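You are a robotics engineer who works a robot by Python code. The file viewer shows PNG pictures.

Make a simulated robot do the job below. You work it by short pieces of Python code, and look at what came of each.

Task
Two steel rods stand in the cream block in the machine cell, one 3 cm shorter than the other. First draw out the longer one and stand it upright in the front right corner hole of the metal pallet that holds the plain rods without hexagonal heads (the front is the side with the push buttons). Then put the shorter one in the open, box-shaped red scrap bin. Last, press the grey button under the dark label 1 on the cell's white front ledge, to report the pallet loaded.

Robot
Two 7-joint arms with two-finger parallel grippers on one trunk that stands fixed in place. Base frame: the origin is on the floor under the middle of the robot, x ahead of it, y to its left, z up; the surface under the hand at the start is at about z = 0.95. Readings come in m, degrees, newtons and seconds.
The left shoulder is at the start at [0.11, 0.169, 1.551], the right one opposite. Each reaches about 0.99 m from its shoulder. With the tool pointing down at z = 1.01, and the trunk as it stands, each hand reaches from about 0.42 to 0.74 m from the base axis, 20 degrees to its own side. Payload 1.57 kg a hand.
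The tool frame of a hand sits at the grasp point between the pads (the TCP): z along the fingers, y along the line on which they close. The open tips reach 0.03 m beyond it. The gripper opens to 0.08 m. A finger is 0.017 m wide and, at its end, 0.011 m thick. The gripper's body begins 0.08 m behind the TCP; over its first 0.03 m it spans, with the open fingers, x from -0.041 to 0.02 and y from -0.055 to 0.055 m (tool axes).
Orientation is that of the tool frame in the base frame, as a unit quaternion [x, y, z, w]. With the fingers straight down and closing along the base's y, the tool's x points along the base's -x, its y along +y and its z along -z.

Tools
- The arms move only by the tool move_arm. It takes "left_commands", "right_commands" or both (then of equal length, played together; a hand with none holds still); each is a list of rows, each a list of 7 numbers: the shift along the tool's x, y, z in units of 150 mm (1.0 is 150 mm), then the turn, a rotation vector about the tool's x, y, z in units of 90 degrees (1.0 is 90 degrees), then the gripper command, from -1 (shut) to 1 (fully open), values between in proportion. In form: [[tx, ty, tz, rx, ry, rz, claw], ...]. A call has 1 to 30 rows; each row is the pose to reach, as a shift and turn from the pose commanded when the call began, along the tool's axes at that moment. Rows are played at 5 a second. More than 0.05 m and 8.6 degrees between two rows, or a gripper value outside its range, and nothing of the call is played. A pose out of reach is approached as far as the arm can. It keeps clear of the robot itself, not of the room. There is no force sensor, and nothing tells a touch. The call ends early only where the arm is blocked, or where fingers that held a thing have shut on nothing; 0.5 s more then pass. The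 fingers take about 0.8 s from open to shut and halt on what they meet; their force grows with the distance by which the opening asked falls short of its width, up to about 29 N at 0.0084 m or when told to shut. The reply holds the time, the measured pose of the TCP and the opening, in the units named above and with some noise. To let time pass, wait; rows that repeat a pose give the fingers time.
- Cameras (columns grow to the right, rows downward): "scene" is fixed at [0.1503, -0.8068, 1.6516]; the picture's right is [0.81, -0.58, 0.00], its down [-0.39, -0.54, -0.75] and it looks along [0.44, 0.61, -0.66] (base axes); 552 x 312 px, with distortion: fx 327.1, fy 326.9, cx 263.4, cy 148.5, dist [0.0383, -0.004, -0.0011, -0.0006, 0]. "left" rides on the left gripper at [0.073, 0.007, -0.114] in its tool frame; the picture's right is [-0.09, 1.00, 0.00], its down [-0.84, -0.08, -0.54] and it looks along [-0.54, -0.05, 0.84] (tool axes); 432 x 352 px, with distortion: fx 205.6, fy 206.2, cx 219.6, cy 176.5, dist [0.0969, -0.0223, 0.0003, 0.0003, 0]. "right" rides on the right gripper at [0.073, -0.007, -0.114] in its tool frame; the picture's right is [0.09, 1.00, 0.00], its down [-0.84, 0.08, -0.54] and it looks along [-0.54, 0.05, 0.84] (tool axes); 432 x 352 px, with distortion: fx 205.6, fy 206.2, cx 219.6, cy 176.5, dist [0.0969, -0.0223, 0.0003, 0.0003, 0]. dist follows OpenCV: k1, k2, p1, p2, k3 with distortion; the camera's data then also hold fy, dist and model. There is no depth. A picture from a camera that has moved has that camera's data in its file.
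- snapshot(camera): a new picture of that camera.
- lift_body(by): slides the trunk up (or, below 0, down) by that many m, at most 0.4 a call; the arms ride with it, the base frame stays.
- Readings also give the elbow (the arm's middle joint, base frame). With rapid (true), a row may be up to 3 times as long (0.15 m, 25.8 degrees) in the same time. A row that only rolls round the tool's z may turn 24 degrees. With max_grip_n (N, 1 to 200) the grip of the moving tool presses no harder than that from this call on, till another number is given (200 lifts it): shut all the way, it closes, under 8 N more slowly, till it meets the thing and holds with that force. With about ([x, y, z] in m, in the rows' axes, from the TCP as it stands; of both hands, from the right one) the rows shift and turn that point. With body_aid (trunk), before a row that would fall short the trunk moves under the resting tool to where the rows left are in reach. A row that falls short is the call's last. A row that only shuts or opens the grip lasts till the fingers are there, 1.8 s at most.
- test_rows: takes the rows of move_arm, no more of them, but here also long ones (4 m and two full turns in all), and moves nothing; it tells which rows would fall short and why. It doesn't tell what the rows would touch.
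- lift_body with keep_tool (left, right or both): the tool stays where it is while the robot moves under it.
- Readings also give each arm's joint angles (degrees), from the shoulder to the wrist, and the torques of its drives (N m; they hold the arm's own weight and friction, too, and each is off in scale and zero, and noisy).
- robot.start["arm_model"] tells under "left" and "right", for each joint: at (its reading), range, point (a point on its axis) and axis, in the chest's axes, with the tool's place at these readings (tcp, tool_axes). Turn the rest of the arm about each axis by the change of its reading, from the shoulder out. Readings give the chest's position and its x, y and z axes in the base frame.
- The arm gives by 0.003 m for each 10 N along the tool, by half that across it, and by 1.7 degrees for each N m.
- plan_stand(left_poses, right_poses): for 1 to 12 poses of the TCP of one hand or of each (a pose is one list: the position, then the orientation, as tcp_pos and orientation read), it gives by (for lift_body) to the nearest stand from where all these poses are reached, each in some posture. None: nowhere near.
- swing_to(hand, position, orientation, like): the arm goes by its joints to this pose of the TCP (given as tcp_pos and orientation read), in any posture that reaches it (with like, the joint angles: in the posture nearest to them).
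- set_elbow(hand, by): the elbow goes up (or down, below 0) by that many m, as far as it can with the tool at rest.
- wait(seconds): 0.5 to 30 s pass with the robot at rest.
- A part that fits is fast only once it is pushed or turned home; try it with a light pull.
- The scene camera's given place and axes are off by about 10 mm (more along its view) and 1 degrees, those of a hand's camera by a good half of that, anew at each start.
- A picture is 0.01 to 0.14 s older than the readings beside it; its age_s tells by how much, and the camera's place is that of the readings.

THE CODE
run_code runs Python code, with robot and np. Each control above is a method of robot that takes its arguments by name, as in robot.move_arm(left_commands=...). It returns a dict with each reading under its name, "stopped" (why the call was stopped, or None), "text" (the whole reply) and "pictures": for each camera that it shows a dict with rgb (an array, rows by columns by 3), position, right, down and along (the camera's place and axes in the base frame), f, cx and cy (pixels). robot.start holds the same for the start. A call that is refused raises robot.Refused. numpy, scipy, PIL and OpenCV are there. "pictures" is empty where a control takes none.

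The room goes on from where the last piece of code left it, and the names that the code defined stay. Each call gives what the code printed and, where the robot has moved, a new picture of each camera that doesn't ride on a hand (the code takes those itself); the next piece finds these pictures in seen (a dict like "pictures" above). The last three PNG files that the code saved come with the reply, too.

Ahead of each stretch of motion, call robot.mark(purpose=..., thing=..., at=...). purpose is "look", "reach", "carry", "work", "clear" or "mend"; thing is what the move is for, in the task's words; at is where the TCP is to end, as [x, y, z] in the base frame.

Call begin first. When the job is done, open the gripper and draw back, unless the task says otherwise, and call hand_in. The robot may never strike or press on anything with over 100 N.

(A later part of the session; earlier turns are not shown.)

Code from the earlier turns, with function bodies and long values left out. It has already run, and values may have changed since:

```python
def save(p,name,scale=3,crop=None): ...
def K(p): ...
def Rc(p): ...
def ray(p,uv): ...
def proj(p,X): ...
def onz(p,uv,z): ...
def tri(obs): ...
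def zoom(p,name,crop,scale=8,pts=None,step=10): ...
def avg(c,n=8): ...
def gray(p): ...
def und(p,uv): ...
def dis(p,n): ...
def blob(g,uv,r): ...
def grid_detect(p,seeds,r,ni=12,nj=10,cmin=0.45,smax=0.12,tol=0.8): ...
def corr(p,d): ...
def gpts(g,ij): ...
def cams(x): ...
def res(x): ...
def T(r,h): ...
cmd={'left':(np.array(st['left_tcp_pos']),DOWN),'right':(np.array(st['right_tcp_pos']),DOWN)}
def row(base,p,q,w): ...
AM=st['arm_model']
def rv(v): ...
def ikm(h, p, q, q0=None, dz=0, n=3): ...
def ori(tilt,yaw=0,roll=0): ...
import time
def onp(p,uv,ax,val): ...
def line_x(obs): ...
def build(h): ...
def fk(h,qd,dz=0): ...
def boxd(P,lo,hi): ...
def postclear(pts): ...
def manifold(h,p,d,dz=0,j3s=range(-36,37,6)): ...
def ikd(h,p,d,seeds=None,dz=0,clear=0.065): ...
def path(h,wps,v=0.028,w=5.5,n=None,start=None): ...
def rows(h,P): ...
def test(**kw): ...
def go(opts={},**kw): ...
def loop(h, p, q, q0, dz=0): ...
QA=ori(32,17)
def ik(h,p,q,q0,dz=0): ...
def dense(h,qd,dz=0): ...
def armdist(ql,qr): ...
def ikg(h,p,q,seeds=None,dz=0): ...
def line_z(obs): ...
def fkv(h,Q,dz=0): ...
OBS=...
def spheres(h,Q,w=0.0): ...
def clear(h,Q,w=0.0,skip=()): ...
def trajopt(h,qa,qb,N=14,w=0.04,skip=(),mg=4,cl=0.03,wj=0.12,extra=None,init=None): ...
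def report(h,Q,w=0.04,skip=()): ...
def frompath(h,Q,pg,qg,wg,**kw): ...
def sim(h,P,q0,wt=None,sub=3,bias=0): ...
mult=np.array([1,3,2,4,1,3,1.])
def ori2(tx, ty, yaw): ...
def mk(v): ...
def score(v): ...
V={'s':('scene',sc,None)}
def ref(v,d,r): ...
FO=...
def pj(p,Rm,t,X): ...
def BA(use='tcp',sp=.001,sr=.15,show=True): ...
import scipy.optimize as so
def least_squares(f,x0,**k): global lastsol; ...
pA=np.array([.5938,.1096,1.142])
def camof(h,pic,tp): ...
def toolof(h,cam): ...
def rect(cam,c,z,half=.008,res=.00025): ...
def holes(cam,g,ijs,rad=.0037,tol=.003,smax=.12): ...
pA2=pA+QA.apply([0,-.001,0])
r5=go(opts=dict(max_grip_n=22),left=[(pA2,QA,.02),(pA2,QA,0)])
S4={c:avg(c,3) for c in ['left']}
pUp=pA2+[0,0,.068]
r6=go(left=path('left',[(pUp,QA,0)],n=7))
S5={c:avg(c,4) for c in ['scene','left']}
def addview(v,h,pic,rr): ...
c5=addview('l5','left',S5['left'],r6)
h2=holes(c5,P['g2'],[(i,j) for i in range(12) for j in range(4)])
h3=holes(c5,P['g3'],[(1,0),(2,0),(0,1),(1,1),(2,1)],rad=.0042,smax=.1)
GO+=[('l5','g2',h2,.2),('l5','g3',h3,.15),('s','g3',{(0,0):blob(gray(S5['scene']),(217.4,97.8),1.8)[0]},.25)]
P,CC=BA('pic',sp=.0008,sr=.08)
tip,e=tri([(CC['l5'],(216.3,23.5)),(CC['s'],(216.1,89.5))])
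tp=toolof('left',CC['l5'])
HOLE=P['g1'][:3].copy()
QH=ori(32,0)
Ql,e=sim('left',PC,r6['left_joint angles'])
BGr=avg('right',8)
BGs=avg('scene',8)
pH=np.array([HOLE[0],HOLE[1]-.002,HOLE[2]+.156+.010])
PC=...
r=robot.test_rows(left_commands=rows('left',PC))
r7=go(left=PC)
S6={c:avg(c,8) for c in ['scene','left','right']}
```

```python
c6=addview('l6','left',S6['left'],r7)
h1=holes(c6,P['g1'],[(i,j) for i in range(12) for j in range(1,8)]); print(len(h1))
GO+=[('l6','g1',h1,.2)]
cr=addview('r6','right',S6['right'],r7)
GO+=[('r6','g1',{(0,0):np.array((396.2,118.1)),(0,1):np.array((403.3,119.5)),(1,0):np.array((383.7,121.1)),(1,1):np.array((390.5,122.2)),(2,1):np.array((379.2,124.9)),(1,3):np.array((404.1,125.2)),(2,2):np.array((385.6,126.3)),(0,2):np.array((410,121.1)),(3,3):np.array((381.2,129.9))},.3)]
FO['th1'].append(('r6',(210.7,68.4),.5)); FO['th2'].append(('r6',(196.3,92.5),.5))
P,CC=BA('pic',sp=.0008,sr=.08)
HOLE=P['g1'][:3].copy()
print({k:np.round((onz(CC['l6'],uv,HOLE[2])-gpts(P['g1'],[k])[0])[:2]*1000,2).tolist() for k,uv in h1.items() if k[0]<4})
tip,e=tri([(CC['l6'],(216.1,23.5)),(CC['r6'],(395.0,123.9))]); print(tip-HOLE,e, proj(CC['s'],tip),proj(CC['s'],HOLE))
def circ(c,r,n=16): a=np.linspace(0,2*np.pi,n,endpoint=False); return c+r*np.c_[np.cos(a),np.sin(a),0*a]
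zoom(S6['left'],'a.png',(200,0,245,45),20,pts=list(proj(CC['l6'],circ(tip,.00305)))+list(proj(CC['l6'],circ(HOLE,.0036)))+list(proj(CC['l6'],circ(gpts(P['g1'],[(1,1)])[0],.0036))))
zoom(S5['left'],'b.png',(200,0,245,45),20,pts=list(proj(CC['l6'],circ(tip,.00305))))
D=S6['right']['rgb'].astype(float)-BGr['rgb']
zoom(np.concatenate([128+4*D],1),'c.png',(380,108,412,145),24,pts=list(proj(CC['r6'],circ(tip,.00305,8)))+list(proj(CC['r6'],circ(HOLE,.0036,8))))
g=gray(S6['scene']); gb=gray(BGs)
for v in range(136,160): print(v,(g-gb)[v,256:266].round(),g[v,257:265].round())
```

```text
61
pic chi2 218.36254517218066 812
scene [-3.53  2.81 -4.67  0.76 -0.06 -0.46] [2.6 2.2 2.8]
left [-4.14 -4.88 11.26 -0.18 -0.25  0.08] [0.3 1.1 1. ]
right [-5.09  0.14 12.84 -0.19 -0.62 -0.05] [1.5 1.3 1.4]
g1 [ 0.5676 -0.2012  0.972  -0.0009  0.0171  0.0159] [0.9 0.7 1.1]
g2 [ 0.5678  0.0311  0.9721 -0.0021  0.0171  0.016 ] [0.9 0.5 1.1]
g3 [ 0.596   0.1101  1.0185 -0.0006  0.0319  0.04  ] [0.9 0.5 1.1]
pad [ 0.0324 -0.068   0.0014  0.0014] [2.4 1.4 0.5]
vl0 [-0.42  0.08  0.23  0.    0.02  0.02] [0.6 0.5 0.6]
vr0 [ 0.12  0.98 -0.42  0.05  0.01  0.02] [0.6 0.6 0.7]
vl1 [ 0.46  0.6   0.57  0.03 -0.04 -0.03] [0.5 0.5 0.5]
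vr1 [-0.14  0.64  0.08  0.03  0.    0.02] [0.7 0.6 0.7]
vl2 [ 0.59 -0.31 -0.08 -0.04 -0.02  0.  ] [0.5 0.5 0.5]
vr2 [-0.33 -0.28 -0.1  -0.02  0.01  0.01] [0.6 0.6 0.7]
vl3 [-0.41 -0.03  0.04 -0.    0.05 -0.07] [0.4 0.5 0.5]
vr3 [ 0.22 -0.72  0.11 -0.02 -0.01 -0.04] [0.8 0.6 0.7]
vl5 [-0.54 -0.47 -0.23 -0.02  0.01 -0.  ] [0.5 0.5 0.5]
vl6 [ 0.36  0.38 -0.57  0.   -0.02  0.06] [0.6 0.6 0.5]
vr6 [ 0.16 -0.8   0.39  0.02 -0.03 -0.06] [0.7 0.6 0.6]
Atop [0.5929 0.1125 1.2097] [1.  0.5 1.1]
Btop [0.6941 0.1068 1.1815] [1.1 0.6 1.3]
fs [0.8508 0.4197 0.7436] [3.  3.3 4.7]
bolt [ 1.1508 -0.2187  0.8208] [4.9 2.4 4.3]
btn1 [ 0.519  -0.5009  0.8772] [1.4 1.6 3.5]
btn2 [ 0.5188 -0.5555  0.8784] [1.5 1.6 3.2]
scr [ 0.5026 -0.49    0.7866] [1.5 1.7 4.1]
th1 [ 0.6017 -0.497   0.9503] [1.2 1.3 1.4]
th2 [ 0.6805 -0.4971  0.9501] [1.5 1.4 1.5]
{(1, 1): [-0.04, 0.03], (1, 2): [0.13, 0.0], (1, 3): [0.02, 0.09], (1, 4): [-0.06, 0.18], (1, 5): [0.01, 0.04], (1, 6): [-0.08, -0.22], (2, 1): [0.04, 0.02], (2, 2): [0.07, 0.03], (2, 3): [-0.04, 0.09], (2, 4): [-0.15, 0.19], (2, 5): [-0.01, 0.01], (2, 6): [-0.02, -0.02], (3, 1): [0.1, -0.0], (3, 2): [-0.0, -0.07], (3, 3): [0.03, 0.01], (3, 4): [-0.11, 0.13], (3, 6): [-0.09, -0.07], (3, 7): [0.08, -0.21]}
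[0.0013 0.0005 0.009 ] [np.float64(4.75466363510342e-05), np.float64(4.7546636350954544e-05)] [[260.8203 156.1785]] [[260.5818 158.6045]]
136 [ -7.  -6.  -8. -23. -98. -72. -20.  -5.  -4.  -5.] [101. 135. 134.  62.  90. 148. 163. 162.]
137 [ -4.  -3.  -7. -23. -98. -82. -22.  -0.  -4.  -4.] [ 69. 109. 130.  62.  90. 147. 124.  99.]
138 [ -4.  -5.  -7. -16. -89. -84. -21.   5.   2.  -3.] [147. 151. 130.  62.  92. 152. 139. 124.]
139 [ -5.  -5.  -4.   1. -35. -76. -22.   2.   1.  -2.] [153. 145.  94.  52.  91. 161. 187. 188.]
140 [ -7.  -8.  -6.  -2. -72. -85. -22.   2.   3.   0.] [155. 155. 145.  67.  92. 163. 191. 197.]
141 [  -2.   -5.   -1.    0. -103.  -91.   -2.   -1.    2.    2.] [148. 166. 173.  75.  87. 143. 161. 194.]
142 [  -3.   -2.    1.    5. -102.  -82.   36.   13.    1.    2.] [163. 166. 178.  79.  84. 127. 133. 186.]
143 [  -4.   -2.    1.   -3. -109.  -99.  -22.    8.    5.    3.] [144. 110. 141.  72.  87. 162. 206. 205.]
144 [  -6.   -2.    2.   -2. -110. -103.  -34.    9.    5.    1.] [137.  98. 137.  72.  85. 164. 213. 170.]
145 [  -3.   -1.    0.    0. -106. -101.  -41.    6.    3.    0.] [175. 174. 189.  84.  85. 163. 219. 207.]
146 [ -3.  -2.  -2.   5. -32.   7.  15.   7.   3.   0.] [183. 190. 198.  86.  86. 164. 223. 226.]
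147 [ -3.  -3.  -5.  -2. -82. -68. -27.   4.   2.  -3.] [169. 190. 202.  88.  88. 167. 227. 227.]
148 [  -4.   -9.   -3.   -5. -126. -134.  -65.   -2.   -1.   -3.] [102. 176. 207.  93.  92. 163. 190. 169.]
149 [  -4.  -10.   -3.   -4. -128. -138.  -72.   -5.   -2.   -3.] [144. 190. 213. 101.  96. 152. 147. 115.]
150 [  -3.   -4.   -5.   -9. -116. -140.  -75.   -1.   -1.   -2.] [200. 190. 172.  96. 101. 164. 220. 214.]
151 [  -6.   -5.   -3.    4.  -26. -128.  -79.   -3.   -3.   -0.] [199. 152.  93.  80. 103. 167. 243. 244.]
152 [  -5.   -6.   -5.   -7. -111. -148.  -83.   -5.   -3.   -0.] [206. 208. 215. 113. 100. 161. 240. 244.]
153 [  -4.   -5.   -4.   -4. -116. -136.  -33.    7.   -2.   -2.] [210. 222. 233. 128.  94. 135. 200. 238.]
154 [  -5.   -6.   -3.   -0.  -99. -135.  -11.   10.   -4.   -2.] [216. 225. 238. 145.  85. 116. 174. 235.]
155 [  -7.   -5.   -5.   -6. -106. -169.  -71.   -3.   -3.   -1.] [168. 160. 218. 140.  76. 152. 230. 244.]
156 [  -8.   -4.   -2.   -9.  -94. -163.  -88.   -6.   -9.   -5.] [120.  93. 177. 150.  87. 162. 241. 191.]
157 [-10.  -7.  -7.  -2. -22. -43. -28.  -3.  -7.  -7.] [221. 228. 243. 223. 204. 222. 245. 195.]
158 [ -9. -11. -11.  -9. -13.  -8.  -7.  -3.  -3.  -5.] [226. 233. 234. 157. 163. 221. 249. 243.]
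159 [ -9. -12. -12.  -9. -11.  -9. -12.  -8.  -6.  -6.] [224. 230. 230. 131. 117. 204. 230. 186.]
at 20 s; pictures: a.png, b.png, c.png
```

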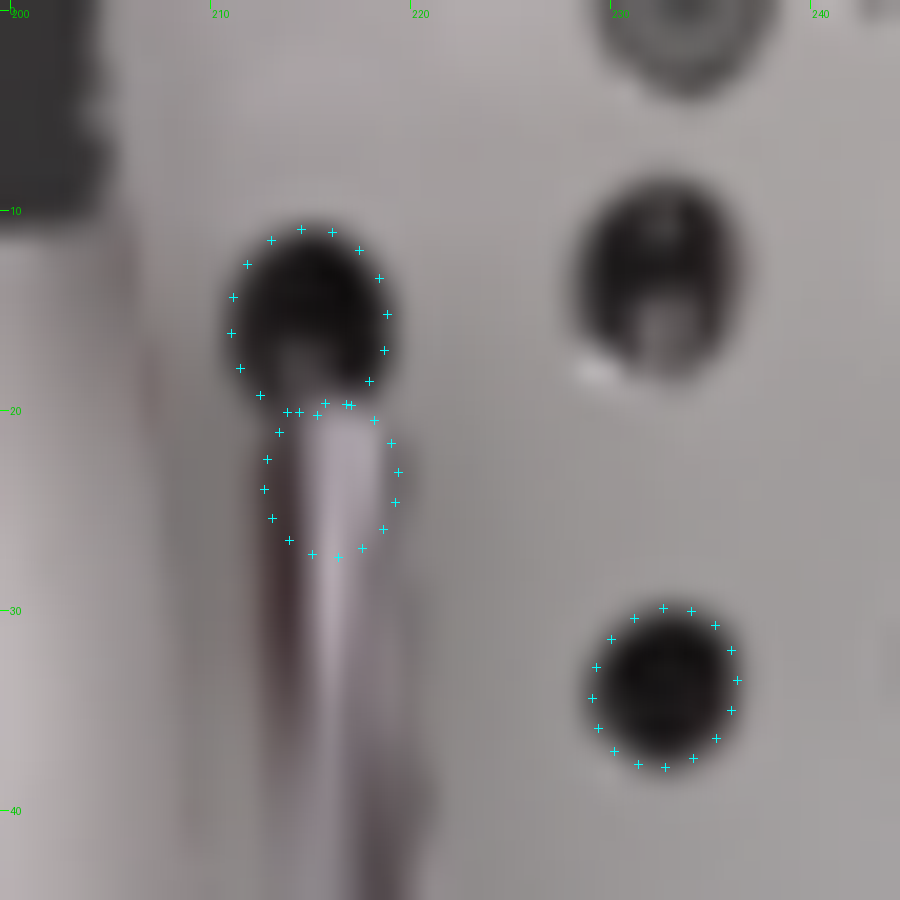

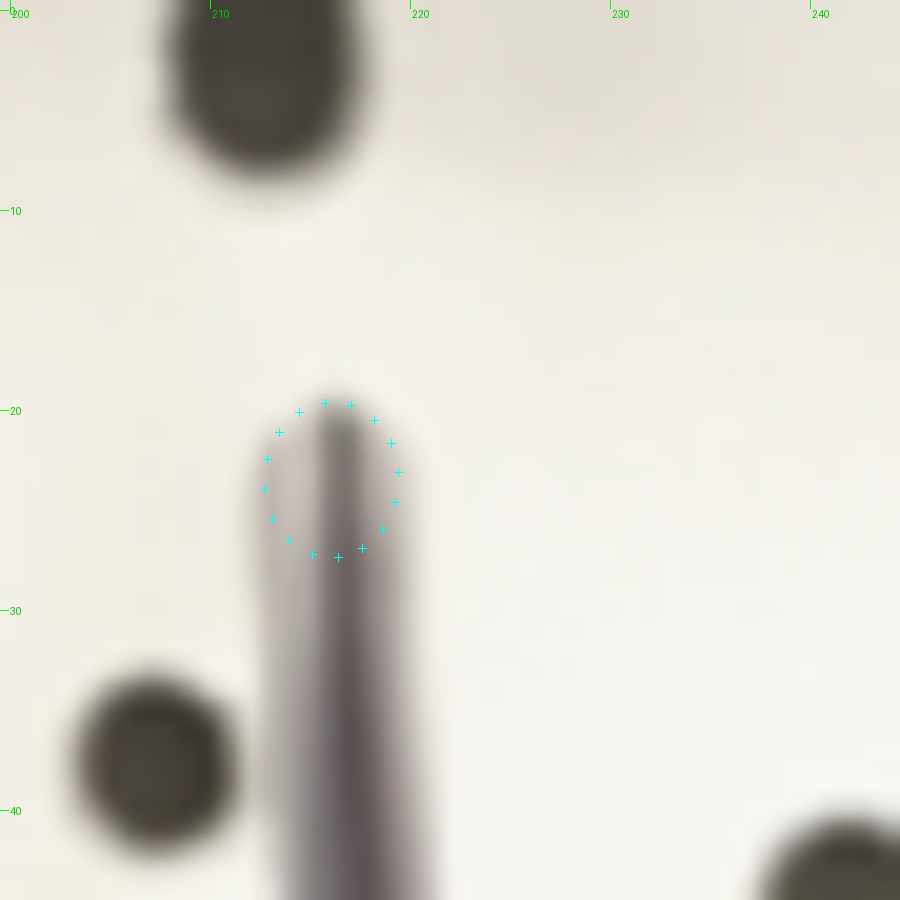

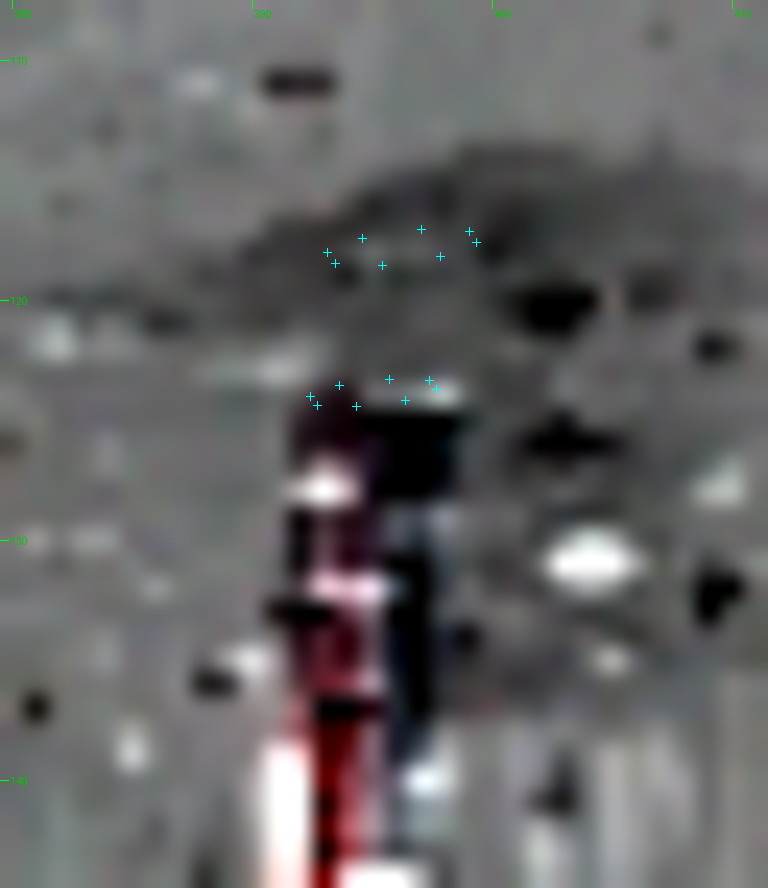

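```python
tip,e=tri([(CC['l6'],(216.05,23.7)),(CC['r6'],(395.0,123.9))])
tp6=toolof('left',CC['l6']); TIPC=Rc(CC['l6']).T@(tip-CC['l6']['position']); print(tip-tp6[0],tip-HOLE)
def pnp(pic,h,G,g):
    c0=corr(pic,P[h]); X=gpts(g,list(G.keys())); U=np.array(list(G.values()))
    def f(d): c=corr(c0,d); return np.r_[((pj(c,Rc(c),c['position'],X)-U)/.15).ravel(),d[:3]/.001,d[3:]/np.radians(.08)]
    return corr(c0,so.least_squares(f,np.zeros(6),method='lm').x)
def meas():
    Sx={c:avg(c,8) for c in ['scene','left','right']}
    G=holes(corr(Sx['left'],P['left']),P['g1'],[(i,j) for i in range(12) for j in range(1,8)])
    c=pnp(Sx['left'],'left',G,P['g1']); t=c['position']+Rc(c)@TIPC
    print(len(G),'tip-hole mm',(t-HOLE)*1000)
    zoom(Sx['left'],'a.png',(200,0,245,45),16,pts=list(proj(c,circ(t,.00325,8)))+list(proj(c,circ(HOLE,.0038,8))))
    zoom(Sx['right'],'b.png',(375,95,420,145),16,pts=proj(CC['r6'],t))
    return Sx,c,t
p2=cmd['left'][0]+(HOLE+[0,0,.002]-tip)
robot.mark(purpose='carry',thing='the longer steel rod, into the front right corner hole',at=list(p2-[0,0,.02]))
r8=go(left=[(p2+[0,0,.004],QH,0),(p2+[0,0,.001],QH,0),(p2,QH,0)])
S7,c7,t7=meas()
```

```text
[ 0.0028 -0.0002 -0.159 ] [0.0013 0.0005 0.0091]
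left err mm [-2.0906  1.3453  0.5453] deg [0.0785 0.0935 0.1417]
None
clock: 20.9
left_tcp_pos: [0.5641, -0.2018, 1.1322]
left_orientation: [-0.001, 0.962, 0.001, 0.275]
left_grip_width: 0.0064
left_joint angles: [-23.7, 14.4, -28.7, 19.4, -67.8, -32.9, 29.4]
left_joint torques: [-0.55, 14.87, -4.38, 3.02, -0.62, 0.7, 0.01]
left_elbow: [0.2746, -0.1043, 1.2724]
right_tcp_pos: [0.4602, -0.5178, 1.0894]
right_orientation: [-0.138, 0.876, 0.07, 0.456]
right_grip_width: 0.0
right_joint angles: [50.3, 8.4, 24.9, 21.0, 99.4, -29.7, -63.3]
right_joint torques: [0.16, 10.31, 3.75, 1.68, 1.53, 0.35, -0.17]
right_elbow: [0.1284, -0.4417, 1.1927]
left joints allow a turn about the tool's z of: [200.0, -140.0]
trunk travel left (down, up): [-0.859, 0.031]
chest position: [0.003, -0.0029, 1.4605]
chest axes: [[1.0, 0.0, -0.0019], [0.0, 1.0, 0.0018], [0.0019, -0.0018, 1.0]]
58 tip-hole mm [-0.2801 -0.5941  2.0338]
at 21 s; pictures: scene, a.png, b.png
```

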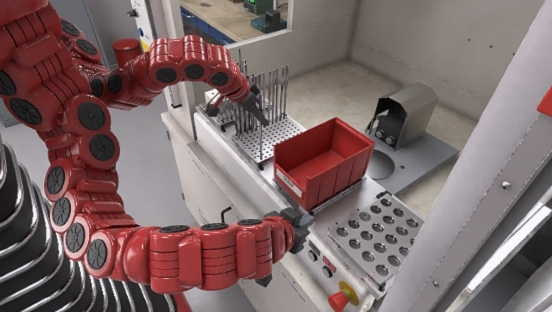

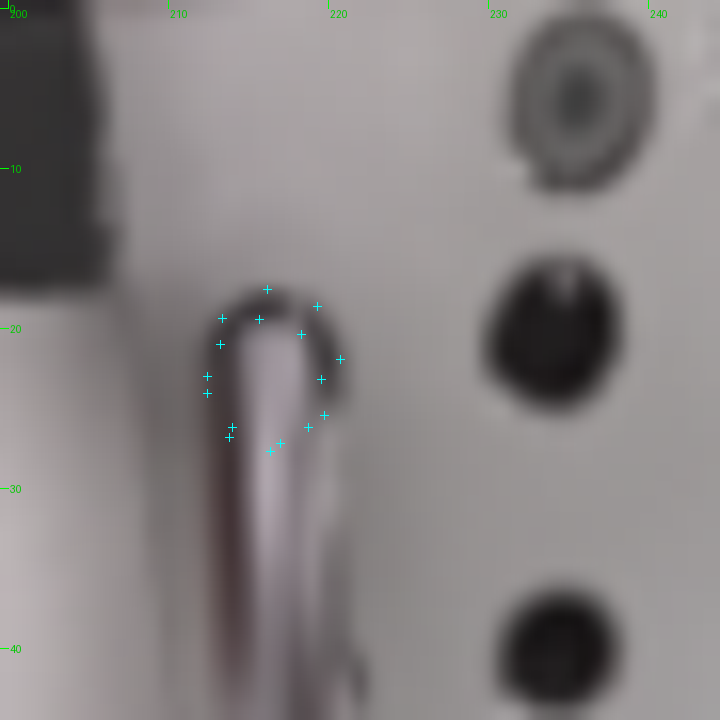

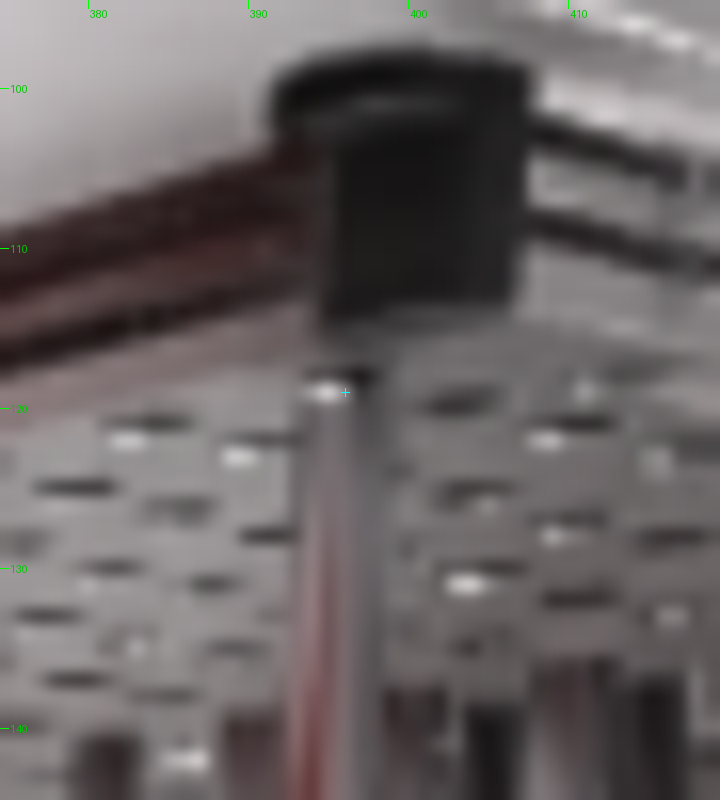

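```python
p3=p2+[.00025,.00055,0]
r9=go(left=[(p3-[0,0,d],QH,0) for d in (.0004,.001,.0025,.005,.0075)])
S8,c8,t8=meas()
```

```text
left err mm [-2.1406  0.1953  0.8453] deg [0.2202 0.0935 0.0631]
None
clock: 22.3
left_tcp_pos: [0.5643, -0.2024, 1.125]
left_orientation: [0.0, 0.962, 0.002, 0.275]
left_grip_width: 0.0064
left_joint angles: [-23.5, 14.2, -28.5, 19.3, -67.4, -32.6, 29.7]
left_joint torques: [0.26, 14.97, -4.38, 3.89, -0.54, 1.23, 0.01]
left_elbow: [0.2723, -0.1054, 1.2661]
right_tcp_pos: [0.4601, -0.5179, 1.0894]
right_orientation: [-0.138, 0.876, 0.07, 0.456]
right_grip_width: 0.0
right_joint angles: [50.3, 8.4, 24.9, 21.0, 99.4, -29.7, -63.3]
right_joint torques: [0.13, 10.34, 3.8, 1.82, 1.56, 0.36, -0.17]
right_elbow: [0.1284, -0.4417, 1.1927]
left joints allow a turn about the tool's z of: [200.0, -140.0]
trunk travel left (down, up): [-0.859, 0.031]
chest position: [0.0029, -0.0029, 1.4605]
chest axes: [[1.0, 0.0, -0.0018], [0.0, 1.0, 0.0019], [0.0018, -0.0019, 1.0]]
59 tip-hole mm [ 0.493  -0.1159 -4.8676]
at 22 s; pictures: scene, a.png, b.png
```

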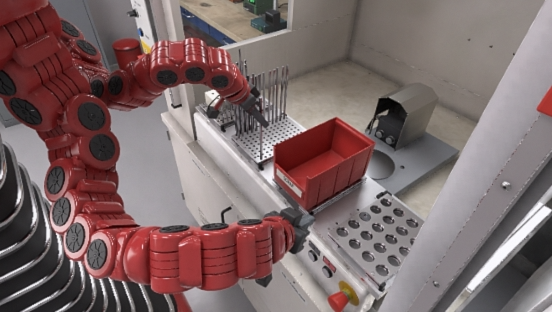

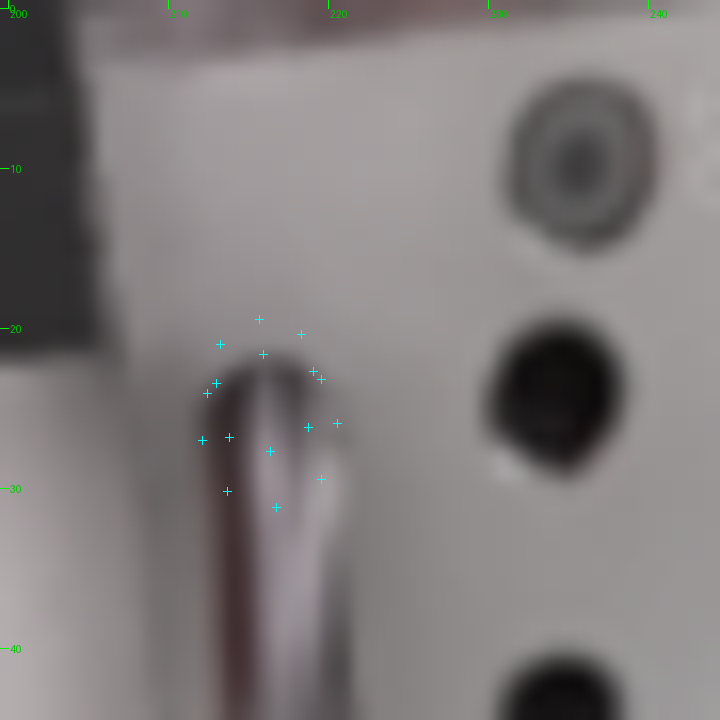

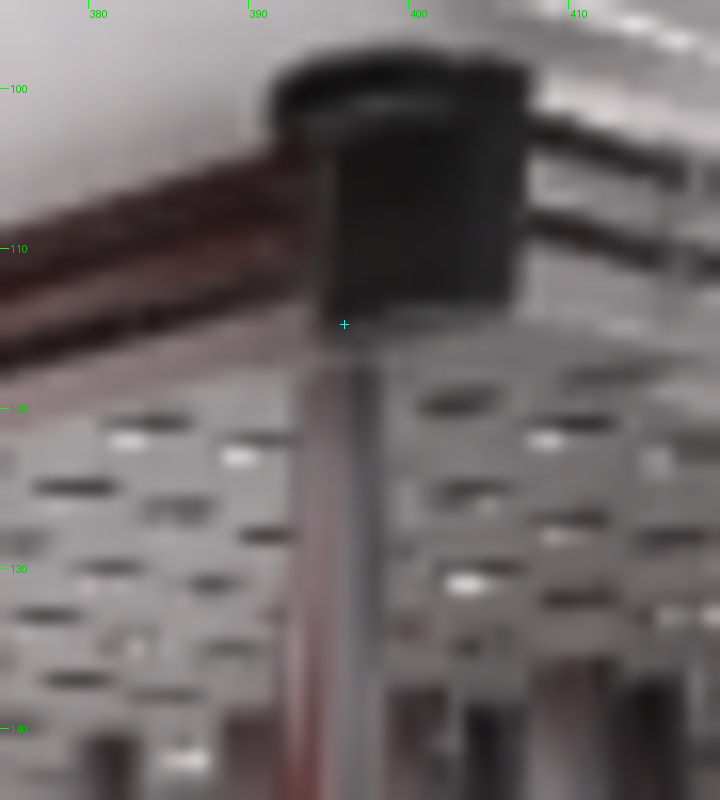

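```python
print('plain tops',tri([(CC['l0'],(95,17.8)),(CC['s'],(237,78.5))])[0],tri([(CC['l0'],(134.2,170)),(CC['s'],(276.6,67))])[0])
p4=p3+[-.0003,0,0]
r10=go(left=[(p4-[0,0,d],QH,0) for d in (.009,.012,.015,.018,.0205)])
S9,c9,t9=meas()
```

```text
plain tops [ 0.5827 -0.0574  1.1764] [ 0.7189 -0.0716  1.1804]
left err mm [-2.1406 -0.4047 -0.3547] deg [ 0.1418  0.062  -0.0786]
None
clock: 23.8
left_tcp_pos: [0.564, -0.203, 1.1108]
left_orientation: [0.001, 0.961, 0.001, 0.275]
left_grip_width: 0.0064
left_joint angles: [-23.4, 13.7, -28.2, 19.1, -66.9, -31.9, 30.6]
left_joint torques: [-1.05, 13.73, -4.96, 2.41, -0.48, 0.56, 0.02]
left_elbow: [0.2721, -0.1021, 1.2593]
right_tcp_pos: [0.4602, -0.5178, 1.0893]
right_orientation: [-0.138, 0.876, 0.07, 0.456]
right_grip_width: 0.0
right_joint angles: [50.3, 8.4, 24.9, 21.0, 99.4, -29.7, -63.3]
right_joint torques: [0.15, 10.35, 3.9, 2.05, 1.55, 0.36, -0.18]
right_elbow: [0.1284, -0.4417, 1.1927]
left joints allow a turn about the tool's z of: [200.0, -140.0]
trunk travel left (down, up): [-0.859, 0.031]
chest position: [0.003, -0.0028, 1.4605]
chest axes: [[1.0, 0.0, -0.0019], [0.0, 1.0, 0.0018], [0.0019, -0.0018, 1.0]]
54 tip-hole mm [  0.4087  -0.3486 -18.3381]
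at 24 s; pictures: scene, a.png, b.png
```

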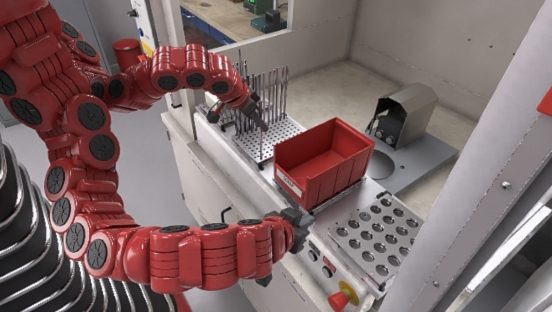

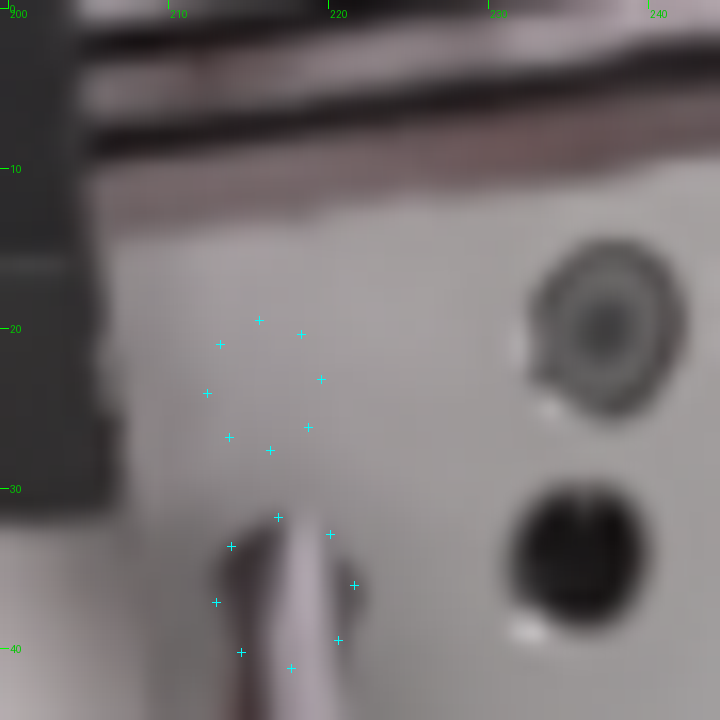

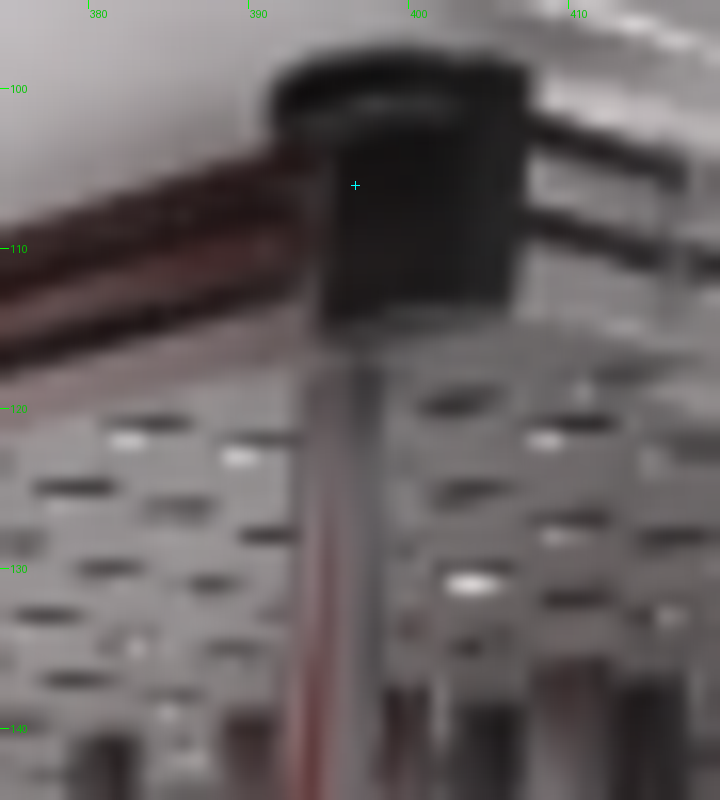

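```python
print('BL',tri([(CC['s'],(335.7,116.3)),(CC['l0'],(31.5,184)),(CC['r0'],(305.5,232)),(CC['l6'],(178.5,213.5))]))
print('BR',tri([(CC['s'],(374.8,142)),(CC['r0'],(232,227)),(CC['l6'],(89,221))]))
print('FL',tri([(CC['s'],(272.8,145)),(CC['r0'],(358,118.5))]))
print('FR',tri([(CC['s'],(309,178.5)),(CC['r0'],(253,110.5))]))
print('floor',tri([(CC['s'],(331,149)),(CC['r0'],(286.5,193.5))]),onp(CC['l6'],(105,157),0,.772))
print('lip',tri([(CC['s'],(275,163)),(CC['r0'],(331,108)),(CC['l6'],(77,57))]))
OBS.update({'binL':((.545,-.292,.97),(.778,-.287,1.10)),'binR':((.545,-.435,.97),(.778,-.43,1.10)),'binB':((.765,-.435,.97),(.778,-.287,1.10)),'binF':((.545,-.435,.97),(.551,-.287,1.045)),
 'binFL':((.545,-.302,.97),(.551,-.287,1.10)),'binFR':((.545,-.435,.97),(.551,-.42,1.10)),'table':((.52,-.7,0),(.79,.21,.977)),
 'A':((.556,-.213,.97),(.579,-.19,1.182)),'B':((.687,.102,1),(.698,.113,1.183)),'plain':((.555,-.083,.97),(.765,-.047,1.183)),'hex':((.555,.02,.97),(.685,.043,1.183)),'block':((.575,.09,.97),(.745,.17,1.02))})
LB=.195; CH=np.array(r10['chest position']); qrS=np.array(r10['right_joint angles']); ql=np.array(r10['left_joint angles'])
print('fk off',fk('left',ql)[0]-T(r10,'left')[0])
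lo,hi=np.array(AM['left']['range']).T
SR,radR,_,_=spheres('left',ql); SR,radR,_,_=spheres('right',qrS)
def rodpts(Pq,Rq,t,s,n=7):
    u=Rq@np.array([np.sin(np.radians(t)),0,np.cos(np.radians(t))]); return Pq[:,None]+u[:,None]*np.linspace(-s,LB-s,n)[None,:,None]
def fbin(q,t,s):
    S_,rad,Pq,Rq=spheres('left',q,.024); rp=rodpts(Pq,Rq,t,s)[0]
    r=[rp[[0,-1],2]-.97, 20*np.maximum(0,.985-rp[[0,-1],2]),20*np.maximum(0,np.abs(rp[[0,-1],0]-.661)-.097),20*np.maximum(0,np.abs(rp[[0,-1],1]+.361)-.054)]
    for k,b in OBS.items():
        if k!='B': r.append(20*np.maximum(0,(.03 if k=='A' else .012 if k!='table' else .003)-(boxd(S_[0],*b)-rad)))
    r.append(10*np.maximum(0,.04-(np.linalg.norm(S_[0][:,None]-SR[0][None],axis=2)-rad[:,None]-radR[None]).min(1)))
    return np.concatenate(r)
rng=np.random.default_rng(0); t0=time.time(); best={}
for t in (35,45,55,65):
  for s in (.035,.07):
    out=[]
    for j7 in (-150,-90,-30,30,90,150):
      for q0 in ([-10,22,-20,8,-50,-25],[-45,25,0,3,0,-25]):
        o=so.least_squares(fbin,np.r_[q0,j7],args=(t,s),bounds=(lo+5/mult,hi-5/mult),x_scale=10/mult,max_nfev=40); out.append((o.cost,o.x))
    out.sort(key=lambda a:a[0]); best[t,s]=out
    for c_,q_ in out[:2]:
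        Pq,Rq,_=fkv('left',q_); rp=rodpts(Pq,Rq,t,s)[0]; z=Rq[0][:,2]
        print(t,s,round(c_*1e3,2),np.round(q_),'tcp',Pq[0].round(3),'top',rp[0].round(3),'bot',rp[-1].round(3),'tilt %.0f az %.0f'%(np.degrees(np.arccos(-z[2])),np.degrees(np.arctan2(z[1],z[0]))))
print(time.time()-t0)
```

```text
BL (array([ 0.7765, -0.2874,  1.0963]), [np.float64(0.0003121705060405756), np.float64(0.0009126582803523883), np.float64(0.0008154534345070455), np.float64(9.107198426011652e-05)])
BR (array([ 0.7771, -0.4339,  1.0965]), [np.float64(0.0013211274014944948), np.float64(0.0016446574452473935), np.float64(0.0005462060358364514)])
FL (array([ 0.5449, -0.2897,  1.0991]), [np.float64(6.475757061504125e-05), np.float64(6.475757061495176e-05)])
FR (array([ 0.5452, -0.4336,  1.0952]), [np.float64(0.00025128646554350824), np.float64(0.00025128646554335645)])
floor (array([ 0.7764, -0.2917,  0.9715]), [np.float64(0.0008928556543938784), np.float64(0.0008928556543938187)]) [ 0.772  -0.4271  0.9798]
lip (array([ 0.5467, -0.3003,  1.0417]), [np.float64(0.0003420277894543106), np.float64(0.00021186228013808138), np.float64(0.0005200931248370953)])
fk off [-0.0035  0.0007  0.0039]
35 0.035 6.43 [-28.  19. -20.   4. -85. -16.   5.] tcp [ 0.598 -0.358  1.065] top [ 0.57  -0.37   1.082] bot [ 0.727 -0.307  0.985] tilt 63 az -18
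35 0.035 8.19 [-62.  24.   2.   4. -34. -24. 167.] tcp [ 0.585 -0.329  1.076] top [ 0.564 -0.31   1.096] bot [ 0.684 -0.416  0.985] tilt 39 az 2
35 0.07 10.61 [ -54.   24.   -1.    3.  -38.  -20. -142.] tcp [ 0.628 -0.334  1.076] top [ 0.564 -0.31   1.092] bot [ 0.742 -0.375  1.048] tilt 44 az -7
35 0.07 10.79 [-59.  26.  -2.  -1. -53. -19. 155.] tcp [ 0.598 -0.346  1.068] top [ 0.563 -0.307  1.115] bot [ 0.66  -0.415  0.985] tilt 50 az -2
45 0.035 11.71 [ -48.   26.   -3.    4.  -20.  -25. -129.] tcp [ 0.597 -0.33   1.093] top [ 0.564 -0.327  1.104] bot [ 0.748 -0.348  1.043] tilt 27 az -11
45 0.035 12.92 [-43.  29.  -0.   1.   1. -21.  68.] tcp [ 0.63  -0.331  1.104] top [ 0.644 -0.312  1.13 ] bot [ 0.564 -0.415  0.985] tilt 26 az -45
45 0.07 9.76 [ -48.   26.   -2.    2.  -27.  -19. -138.] tcp [ 0.629 -0.342  1.071] top [ 0.564 -0.319  1.081] bot [ 0.747 -0.381  1.054] tilt 37 az -17
45 0.07 12.76 [ -52.   25.   -3.    2.  -43.  -20. -132.] tcp [ 0.63  -0.333  1.083] top [ 0.563 -0.311  1.084] bot [ 0.749 -0.371  1.081] tilt 46 az -4
55 0.035 7.63 [-30.  18. -18.   6. -67. -15. -53.] tcp [ 0.596 -0.373  1.059] top [ 0.564 -0.387  1.06 ] bot [ 0.742 -0.307  1.054] tilt 58 az -24
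55 0.035 12.26 [-45.  26.  -0.   5.  -8. -22.  71.] tcp [ 0.637 -0.332  1.1  ] top [ 0.653 -0.314  1.126] bot [ 0.564 -0.415  0.985] tilt 30 az -33
55 0.07 10.46 [ -44.   26.   -2.    3.   -9.  -19. -135.] tcp [ 0.632 -0.348  1.074] top [ 0.564 -0.335  1.081] bot [ 0.754 -0.372  1.062] tilt 33 az -35
55 0.07 13.76 [-49.  25.  -1.   5. -16. -22.  78.] tcp [ 0.614 -0.341  1.081] top [ 0.642 -0.307  1.135] bot [ 0.564 -0.403  0.985] tilt 31 az -23
65 0.035 11.22 [-24.  17. -21.  10. -42. -16. -33.] tcp [ 0.581 -0.393  1.094] top [ 0.564 -0.412  1.118] bot [ 0.659 -0.306  0.985] tilt 54 az -40
65 0.035 11.31 [-47.  25.  -1.   4. -14. -21.  74.] tcp [ 0.648 -0.335  1.095] top [ 0.666 -0.318  1.119] bot [ 0.564 -0.415  0.985] tilt 35 az -26
65 0.07 12.3 [ -44.   24.   -3.    5.  -17.  -20. -127.] tcp [ 0.633 -0.345  1.077] top [ 0.564 -0.342  1.068] bot [ 0.757 -0.353  1.092] tilt 35 az -28
65 0.07 12.41 [-57.  25.   3.   4. -19. -20.  81.] tcp [ 0.622 -0.342  1.076] top [ 0.655 -0.307  1.126] bot [ 0.564 -0.404  0.985] tilt 36 az -18
10.120230197906494
at 24 s; pictures: none, as the robot has not moved
```

```python
def fbin2(q,t,s):
    Pq,Rq,_=fkv('left',q); return np.r_[fbin(q,t,s),0.05*Rq[0][2,1]]
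CH0=CH.copy(); best={}
t0=time.time()
for dz in (0,-.12):
  CH=CH0+[0,0,dz]; SR,radR,_,_=spheres('right',qrS)
  for t,s in ((28,.03),(35,.03)):
    out=[]
    for j7 in (-160,-100,-40,10,60,120,165):
      for q0 in ([-28,19,-20,4,-85,-16],[-50,22,0,3,-40,-20],[-35,20,-10,6,-30,-15]):
        o=so.least_squares(fbin2,np.r_[q0,j7],args=(t,s),bounds=(lo+5/mult,hi-5/mult),x_scale=10/mult,max_nfev=150); out.append((o.cost,o.x))
    out.sort(key=lambda a:a[0]); best[dz,t]=out; seenq=[]
    for c_,q_ in out:
        if any(abs(q_[6]-a)<30 for a in seenq) or len(seenq)>3: continue
        seenq.append(q_[6])
        Pq,Rq,_=fkv('left',q_); rp=rodpts(Pq,Rq,t,s)[0]; z=Rq[0][:,2]
        print(dz,t,round(c_*1e3,2),np.round(q_),'tcp',Pq[0].round(3),'top',rp[0].round(3),'bot',rp[-1].round(3),'tilt %.0f az %.0f yz %.2f'%(np.degrees(np.arccos(-z[2])),np.degrees(np.arctan2(z[1],z[0])),Rq[0][2,1]))
CH=CH0.copy(); SR,radR,_,_=spheres('right',qrS); print(time.time()-t0)
```

```text
0 28 4.15 [-50.  25.  -5.  -0. -43. -15. -78.] tcp [ 0.596 -0.381  1.046] top [ 0.568 -0.381  1.057] bot [ 0.749 -0.383  0.985] tilt 45 az -19 yz 0.45
0 28 5.08 [-47.  23.  -9.   3. -54. -19. -46.] tcp [ 0.602 -0.352  1.052] top [ 0.576 -0.361  1.064] bot [ 0.746 -0.307  0.985] tilt 50 az -10 yz 0.67
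0 28 5.62 [ -58.   27.   -1.   -1.  -40.  -19. -153.] tcp [ 0.588 -0.35   1.059] top [ 0.564 -0.338  1.072] bot [ 0.72  -0.415  0.985] tilt 41 az -5 yz -0.46
0 28 6.39 [-35.  22. -16.   2. -73. -18.  -9.] tcp [ 0.6   -0.357  1.06 ] top [ 0.575 -0.366  1.074] bot [ 0.738 -0.307  0.985] tilt 58 az -12 yz 0.84
0 35 4.03 [-55.  26.  -1.  -1. -34. -14. -79.] tcp [ 0.596 -0.384  1.044] top [ 0.568 -0.386  1.055] bot [ 0.75  -0.372  0.985] tilt 42 az -23 yz 0.51
0 35 4.61 [-41.  25. -11.  -1. -50. -17. -48.] tcp [ 0.6   -0.365  1.048] top [ 0.573 -0.373  1.059] bot [ 0.745 -0.319  0.985] tilt 45 az -16 yz 0.63
0 35 5.39 [ -55.   27.   -1.   -0.  -28.  -20. -158.] tcp [ 0.587 -0.341  1.058] top [ 0.564 -0.328  1.071] bot [ 0.715 -0.415  0.985] tilt 33 az -7 yz -0.33
0 35 6.9 [-28.  20. -20.   2. -84. -17.   6.] tcp [ 0.599 -0.363  1.064] top [ 0.575 -0.373  1.078] bot [ 0.733 -0.307  0.985] tilt 62 az -17 yz 0.87
-0.12 28 3.85 [ -53.   27.   -7.    3.  -47.  -25. -110.] tcp [ 0.594 -0.361  1.043] top [ 0.565 -0.361  1.05 ] bot [ 0.755 -0.361  1.004] tilt 48 az -0 yz 0.00
-0.12 28 5.98 [ -56.   25.   -1.   10.  -25.  -30. -161.] tcp [ 0.588 -0.345  1.063] top [ 0.564 -0.335  1.078] bot [ 0.724 -0.398  0.985] tilt 35 az -10 yz -0.21
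-0.12 28 6.04 [-54.  24.  -7.   8. -55. -27. 167.] tcp [ 0.601 -0.343  1.058] top [ 0.578 -0.33   1.071] bot [ 0.731 -0.415  0.985] tilt 55 az 2 yz -0.81
-0.12 28 6.76 [-29.  20. -22.   8. -79. -21.  -8.] tcp [ 0.618 -0.355  1.062] top [ 0.593 -0.364  1.076] bot [ 0.756 -0.307  0.985] tilt 67 az -12 yz 0.88
-0.12 35 3.74 [-55.  27.  -3.   5. -33. -26. -84.] tcp [ 0.599 -0.361  1.042] top [ 0.572 -0.37   1.052] bot [ 0.747 -0.315  0.985] tilt 40 az -6 yz 0.43
-0.12 35 5.5 [ -52.   27.   -2.    7.  -21.  -30. -158.] tcp [ 0.59  -0.341  1.06 ] top [ 0.566 -0.33   1.073] bot [ 0.726 -0.397  0.985] tilt 29 az -10 yz -0.16
-0.12 35 5.88 [-65.  24.   2.   9. -39. -28. 167.] tcp [ 0.594 -0.332  1.058] top [ 0.572 -0.317  1.072] bot [ 0.717 -0.415  0.985] tilt 46 az 3 yz -0.68
-0.12 35 6.52 [-48.  25. -11.   5. -59. -23. -17.] tcp [ 0.603 -0.385  1.061] top [ 0.581 -0.399  1.075] bot [ 0.727 -0.307  0.985] tilt 59 az -8 yz 0.85
41.01582431793213
at 24 s; pictures: none, as the robot has not moved
```

```python
Bh=gpts(P['g3'],[(3,0)])[0]; Bt=P['Btop']; print(Bh,Bt)
QB=ori(31,14)
pc=cmd['left'][0].copy()
pB=np.array([.6935+.001,.1092-.001,1.152])
stt=(pc,QH,.04)
Pu=path('left',[(pc+[-.002,0,.08],QH,.04),((.575,-.18,1.245),ori(33,1),.04),((.62,-.06,1.262),ori(36,7),.04),((.675,.065,1.258),ori(34,13),.04),((.692,.105,1.225),ori(32,14),.038),(pB+[0,0,.035],QB,.034),(pB,QB,.028)],start=stt,v=.026)
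Ql,e=sim('left',Pu,ql); report('left',Ql,.055,skip=()); print(len(Pu),e.max()); test(left=Pu)
```

```text
[0.6918 0.11   1.0185] [0.6941 0.1068 1.1815]
[ 0.562 -0.203  1.125] tilt 32 az -0 [-23.  14. -28.  19. -67. -32.  30.] A -0.0
[ 0.561 -0.203  1.146] tilt 32 az -0 [-24.  15. -29.  19. -68. -33.  29.] A 0.0
[ 0.56  -0.203  1.171] tilt 32 az -0 [-24.  16. -29.  20. -69. -35.  28.] A 0.001
[ 0.56  -0.203  1.196] tilt 32 az 0 [-24.  17. -30.  20. -69. -36.  27.] A 0.002
[ 0.563 -0.198  1.221] tilt 32 az 0 [-24.  18. -30.  20. -69. -37.  25.] A 0.012
[ 0.568 -0.187  1.243] tilt 33 az 1 [-23.  19. -30.  20. -70. -38.  23.] A 0.031
[ 0.577 -0.166  1.254] tilt 33 az 2 [-23.  19. -30.  21. -72. -38.  19.] A 0.043
[ 0.585 -0.144  1.259] tilt 34 az 3 [-23.  19. -30.  22. -74. -38.  16.] A 0.053
[ 0.593 -0.12   1.262] tilt 35 az 4 [-22.  18. -29.  23. -76. -38.  12.] plain 0.051
[ 0.602 -0.097  1.265] tilt 36 az 5 [-22.  18. -29.  24. -77. -37.   9.] plain 0.052
[ 0.611 -0.074  1.266] tilt 36 az 6 [-20.  18. -28.  25. -77. -37.   7.] plain 0.054
[ 0.62  -0.05   1.266] tilt 36 az 7 [-19.  18. -28.  25. -76. -38.   4.] plain 0.054
[ 0.63  -0.027  1.266] tilt 36 az 9 [-16.  18. -27.  26. -75. -38.   3.] plain 0.054
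[ 0.64  -0.004  1.265] tilt 36 az 10 [-14.  18. -27.  26. -73. -38.   1.] hex 0.053
[0.65  0.018 1.265] tilt 35 az 11 [-10.  18. -27.  26. -71. -38.   1.] hex 0.052
[0.661 0.041 1.264] tilt 35 az 12 [ -7.  18. -26.  25. -68. -38.   0.] hex 0.051
[0.671 0.064 1.262] tilt 34 az 13 [ -3.  18. -26.  25. -66. -39.  -0.] hex 0.05
[0.68  0.086 1.253] tilt 33 az 14 [  0.  18. -26.  25. -63. -39.  -1.] B 0.041
[0.687 0.102 1.236] tilt 32 az 14 [  3.  17. -25.  24. -60. -38.  -0.] B 0.028
[0.69  0.107 1.212] tilt 31 az 14 [  5.  17. -25.  24. -58. -37.   1.] B 0.011
[0.69  0.108 1.186] tilt 31 az 14 [  6.  15. -26.  24. -57. -36.   1.] B 0.007
[0.69  0.108 1.166] tilt 31 az 14 [  6.  15. -26.  24. -56. -35.   2.] B 0.006
[0.69  0.108 1.156] tilt 31 az 14 [  6.  14. -26.  24. -56. -35.   2.] B 0.006
23 8.088298662689696e-07
every row is in reach
at 24 s; pictures: scene
```

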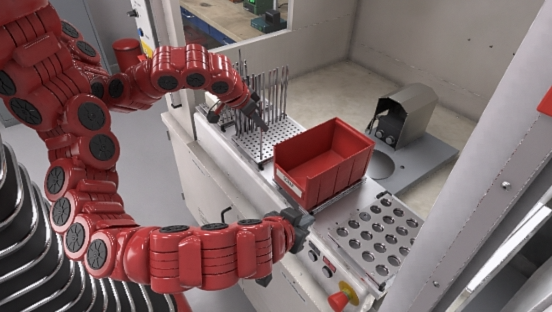

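```python
pu=pc+[-.002,0,.105]
robot.mark(purpose='clear',thing='the longer steel rod, standing in the pallet',at=list(pu))
Pr=[(pc,QH,.016),(pc+[0,0,.001],QH,.028),(pc+[0,0,.004],QH,.04)]
Pr+=path('left',[(pu,QH,.04)],start=Pr[-1],n=6)
r11=go(left=Pr)
S10={c:avg(c,4) for c in ['scene','left','right']}
save(S10['left'],'a.png',2); zoom(S10['right'],'b.png',(330,85,432,290),5); zoom(S10['scene'],'c.png',(205,50,305,175),8)
```

```text
left err mm [-1.9406  0.0953  0.5453] deg [-0.1417  0.3138  0.0786]
None
clock: 26.9
left_tcp_pos: [0.5622, -0.2025, 1.2167]
left_orientation: [-0.001, 0.962, -0.001, 0.273]
left_grip_width: 0.0397
left_joint angles: [-24.6, 18.1, -29.3, 20.0, -68.5, -37.0, 25.8]
left_joint torques: [-0.21, 13.49, -3.45, 1.95, -0.42, 0.41, 0.02]
left_elbow: [0.2847, -0.117, 1.3264]
right_tcp_pos: [0.4601, -0.5178, 1.0894]
right_orientation: [-0.138, 0.876, 0.07, 0.456]
right_grip_width: 0.0
right_joint angles: [50.3, 8.4, 24.9, 21.0, 99.4, -29.7, -63.3]
right_joint torques: [0.05, 10.27, 3.86, 1.69, 1.55, 0.36, -0.16]
right_elbow: [0.1284, -0.4417, 1.1927]
left joints allow a turn about the tool's z of: [200.0, -140.0]
trunk travel left (down, up): [-0.859, 0.031]
chest position: [0.0029, -0.0029, 1.4605]
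chest axes: [[1.0, 0.0, -0.0018], [0.0, 1.0, 0.0019], [0.0018, -0.0019, 1.0]]
at 27 s; pictures: scene, a.png, b.png, c.png
```

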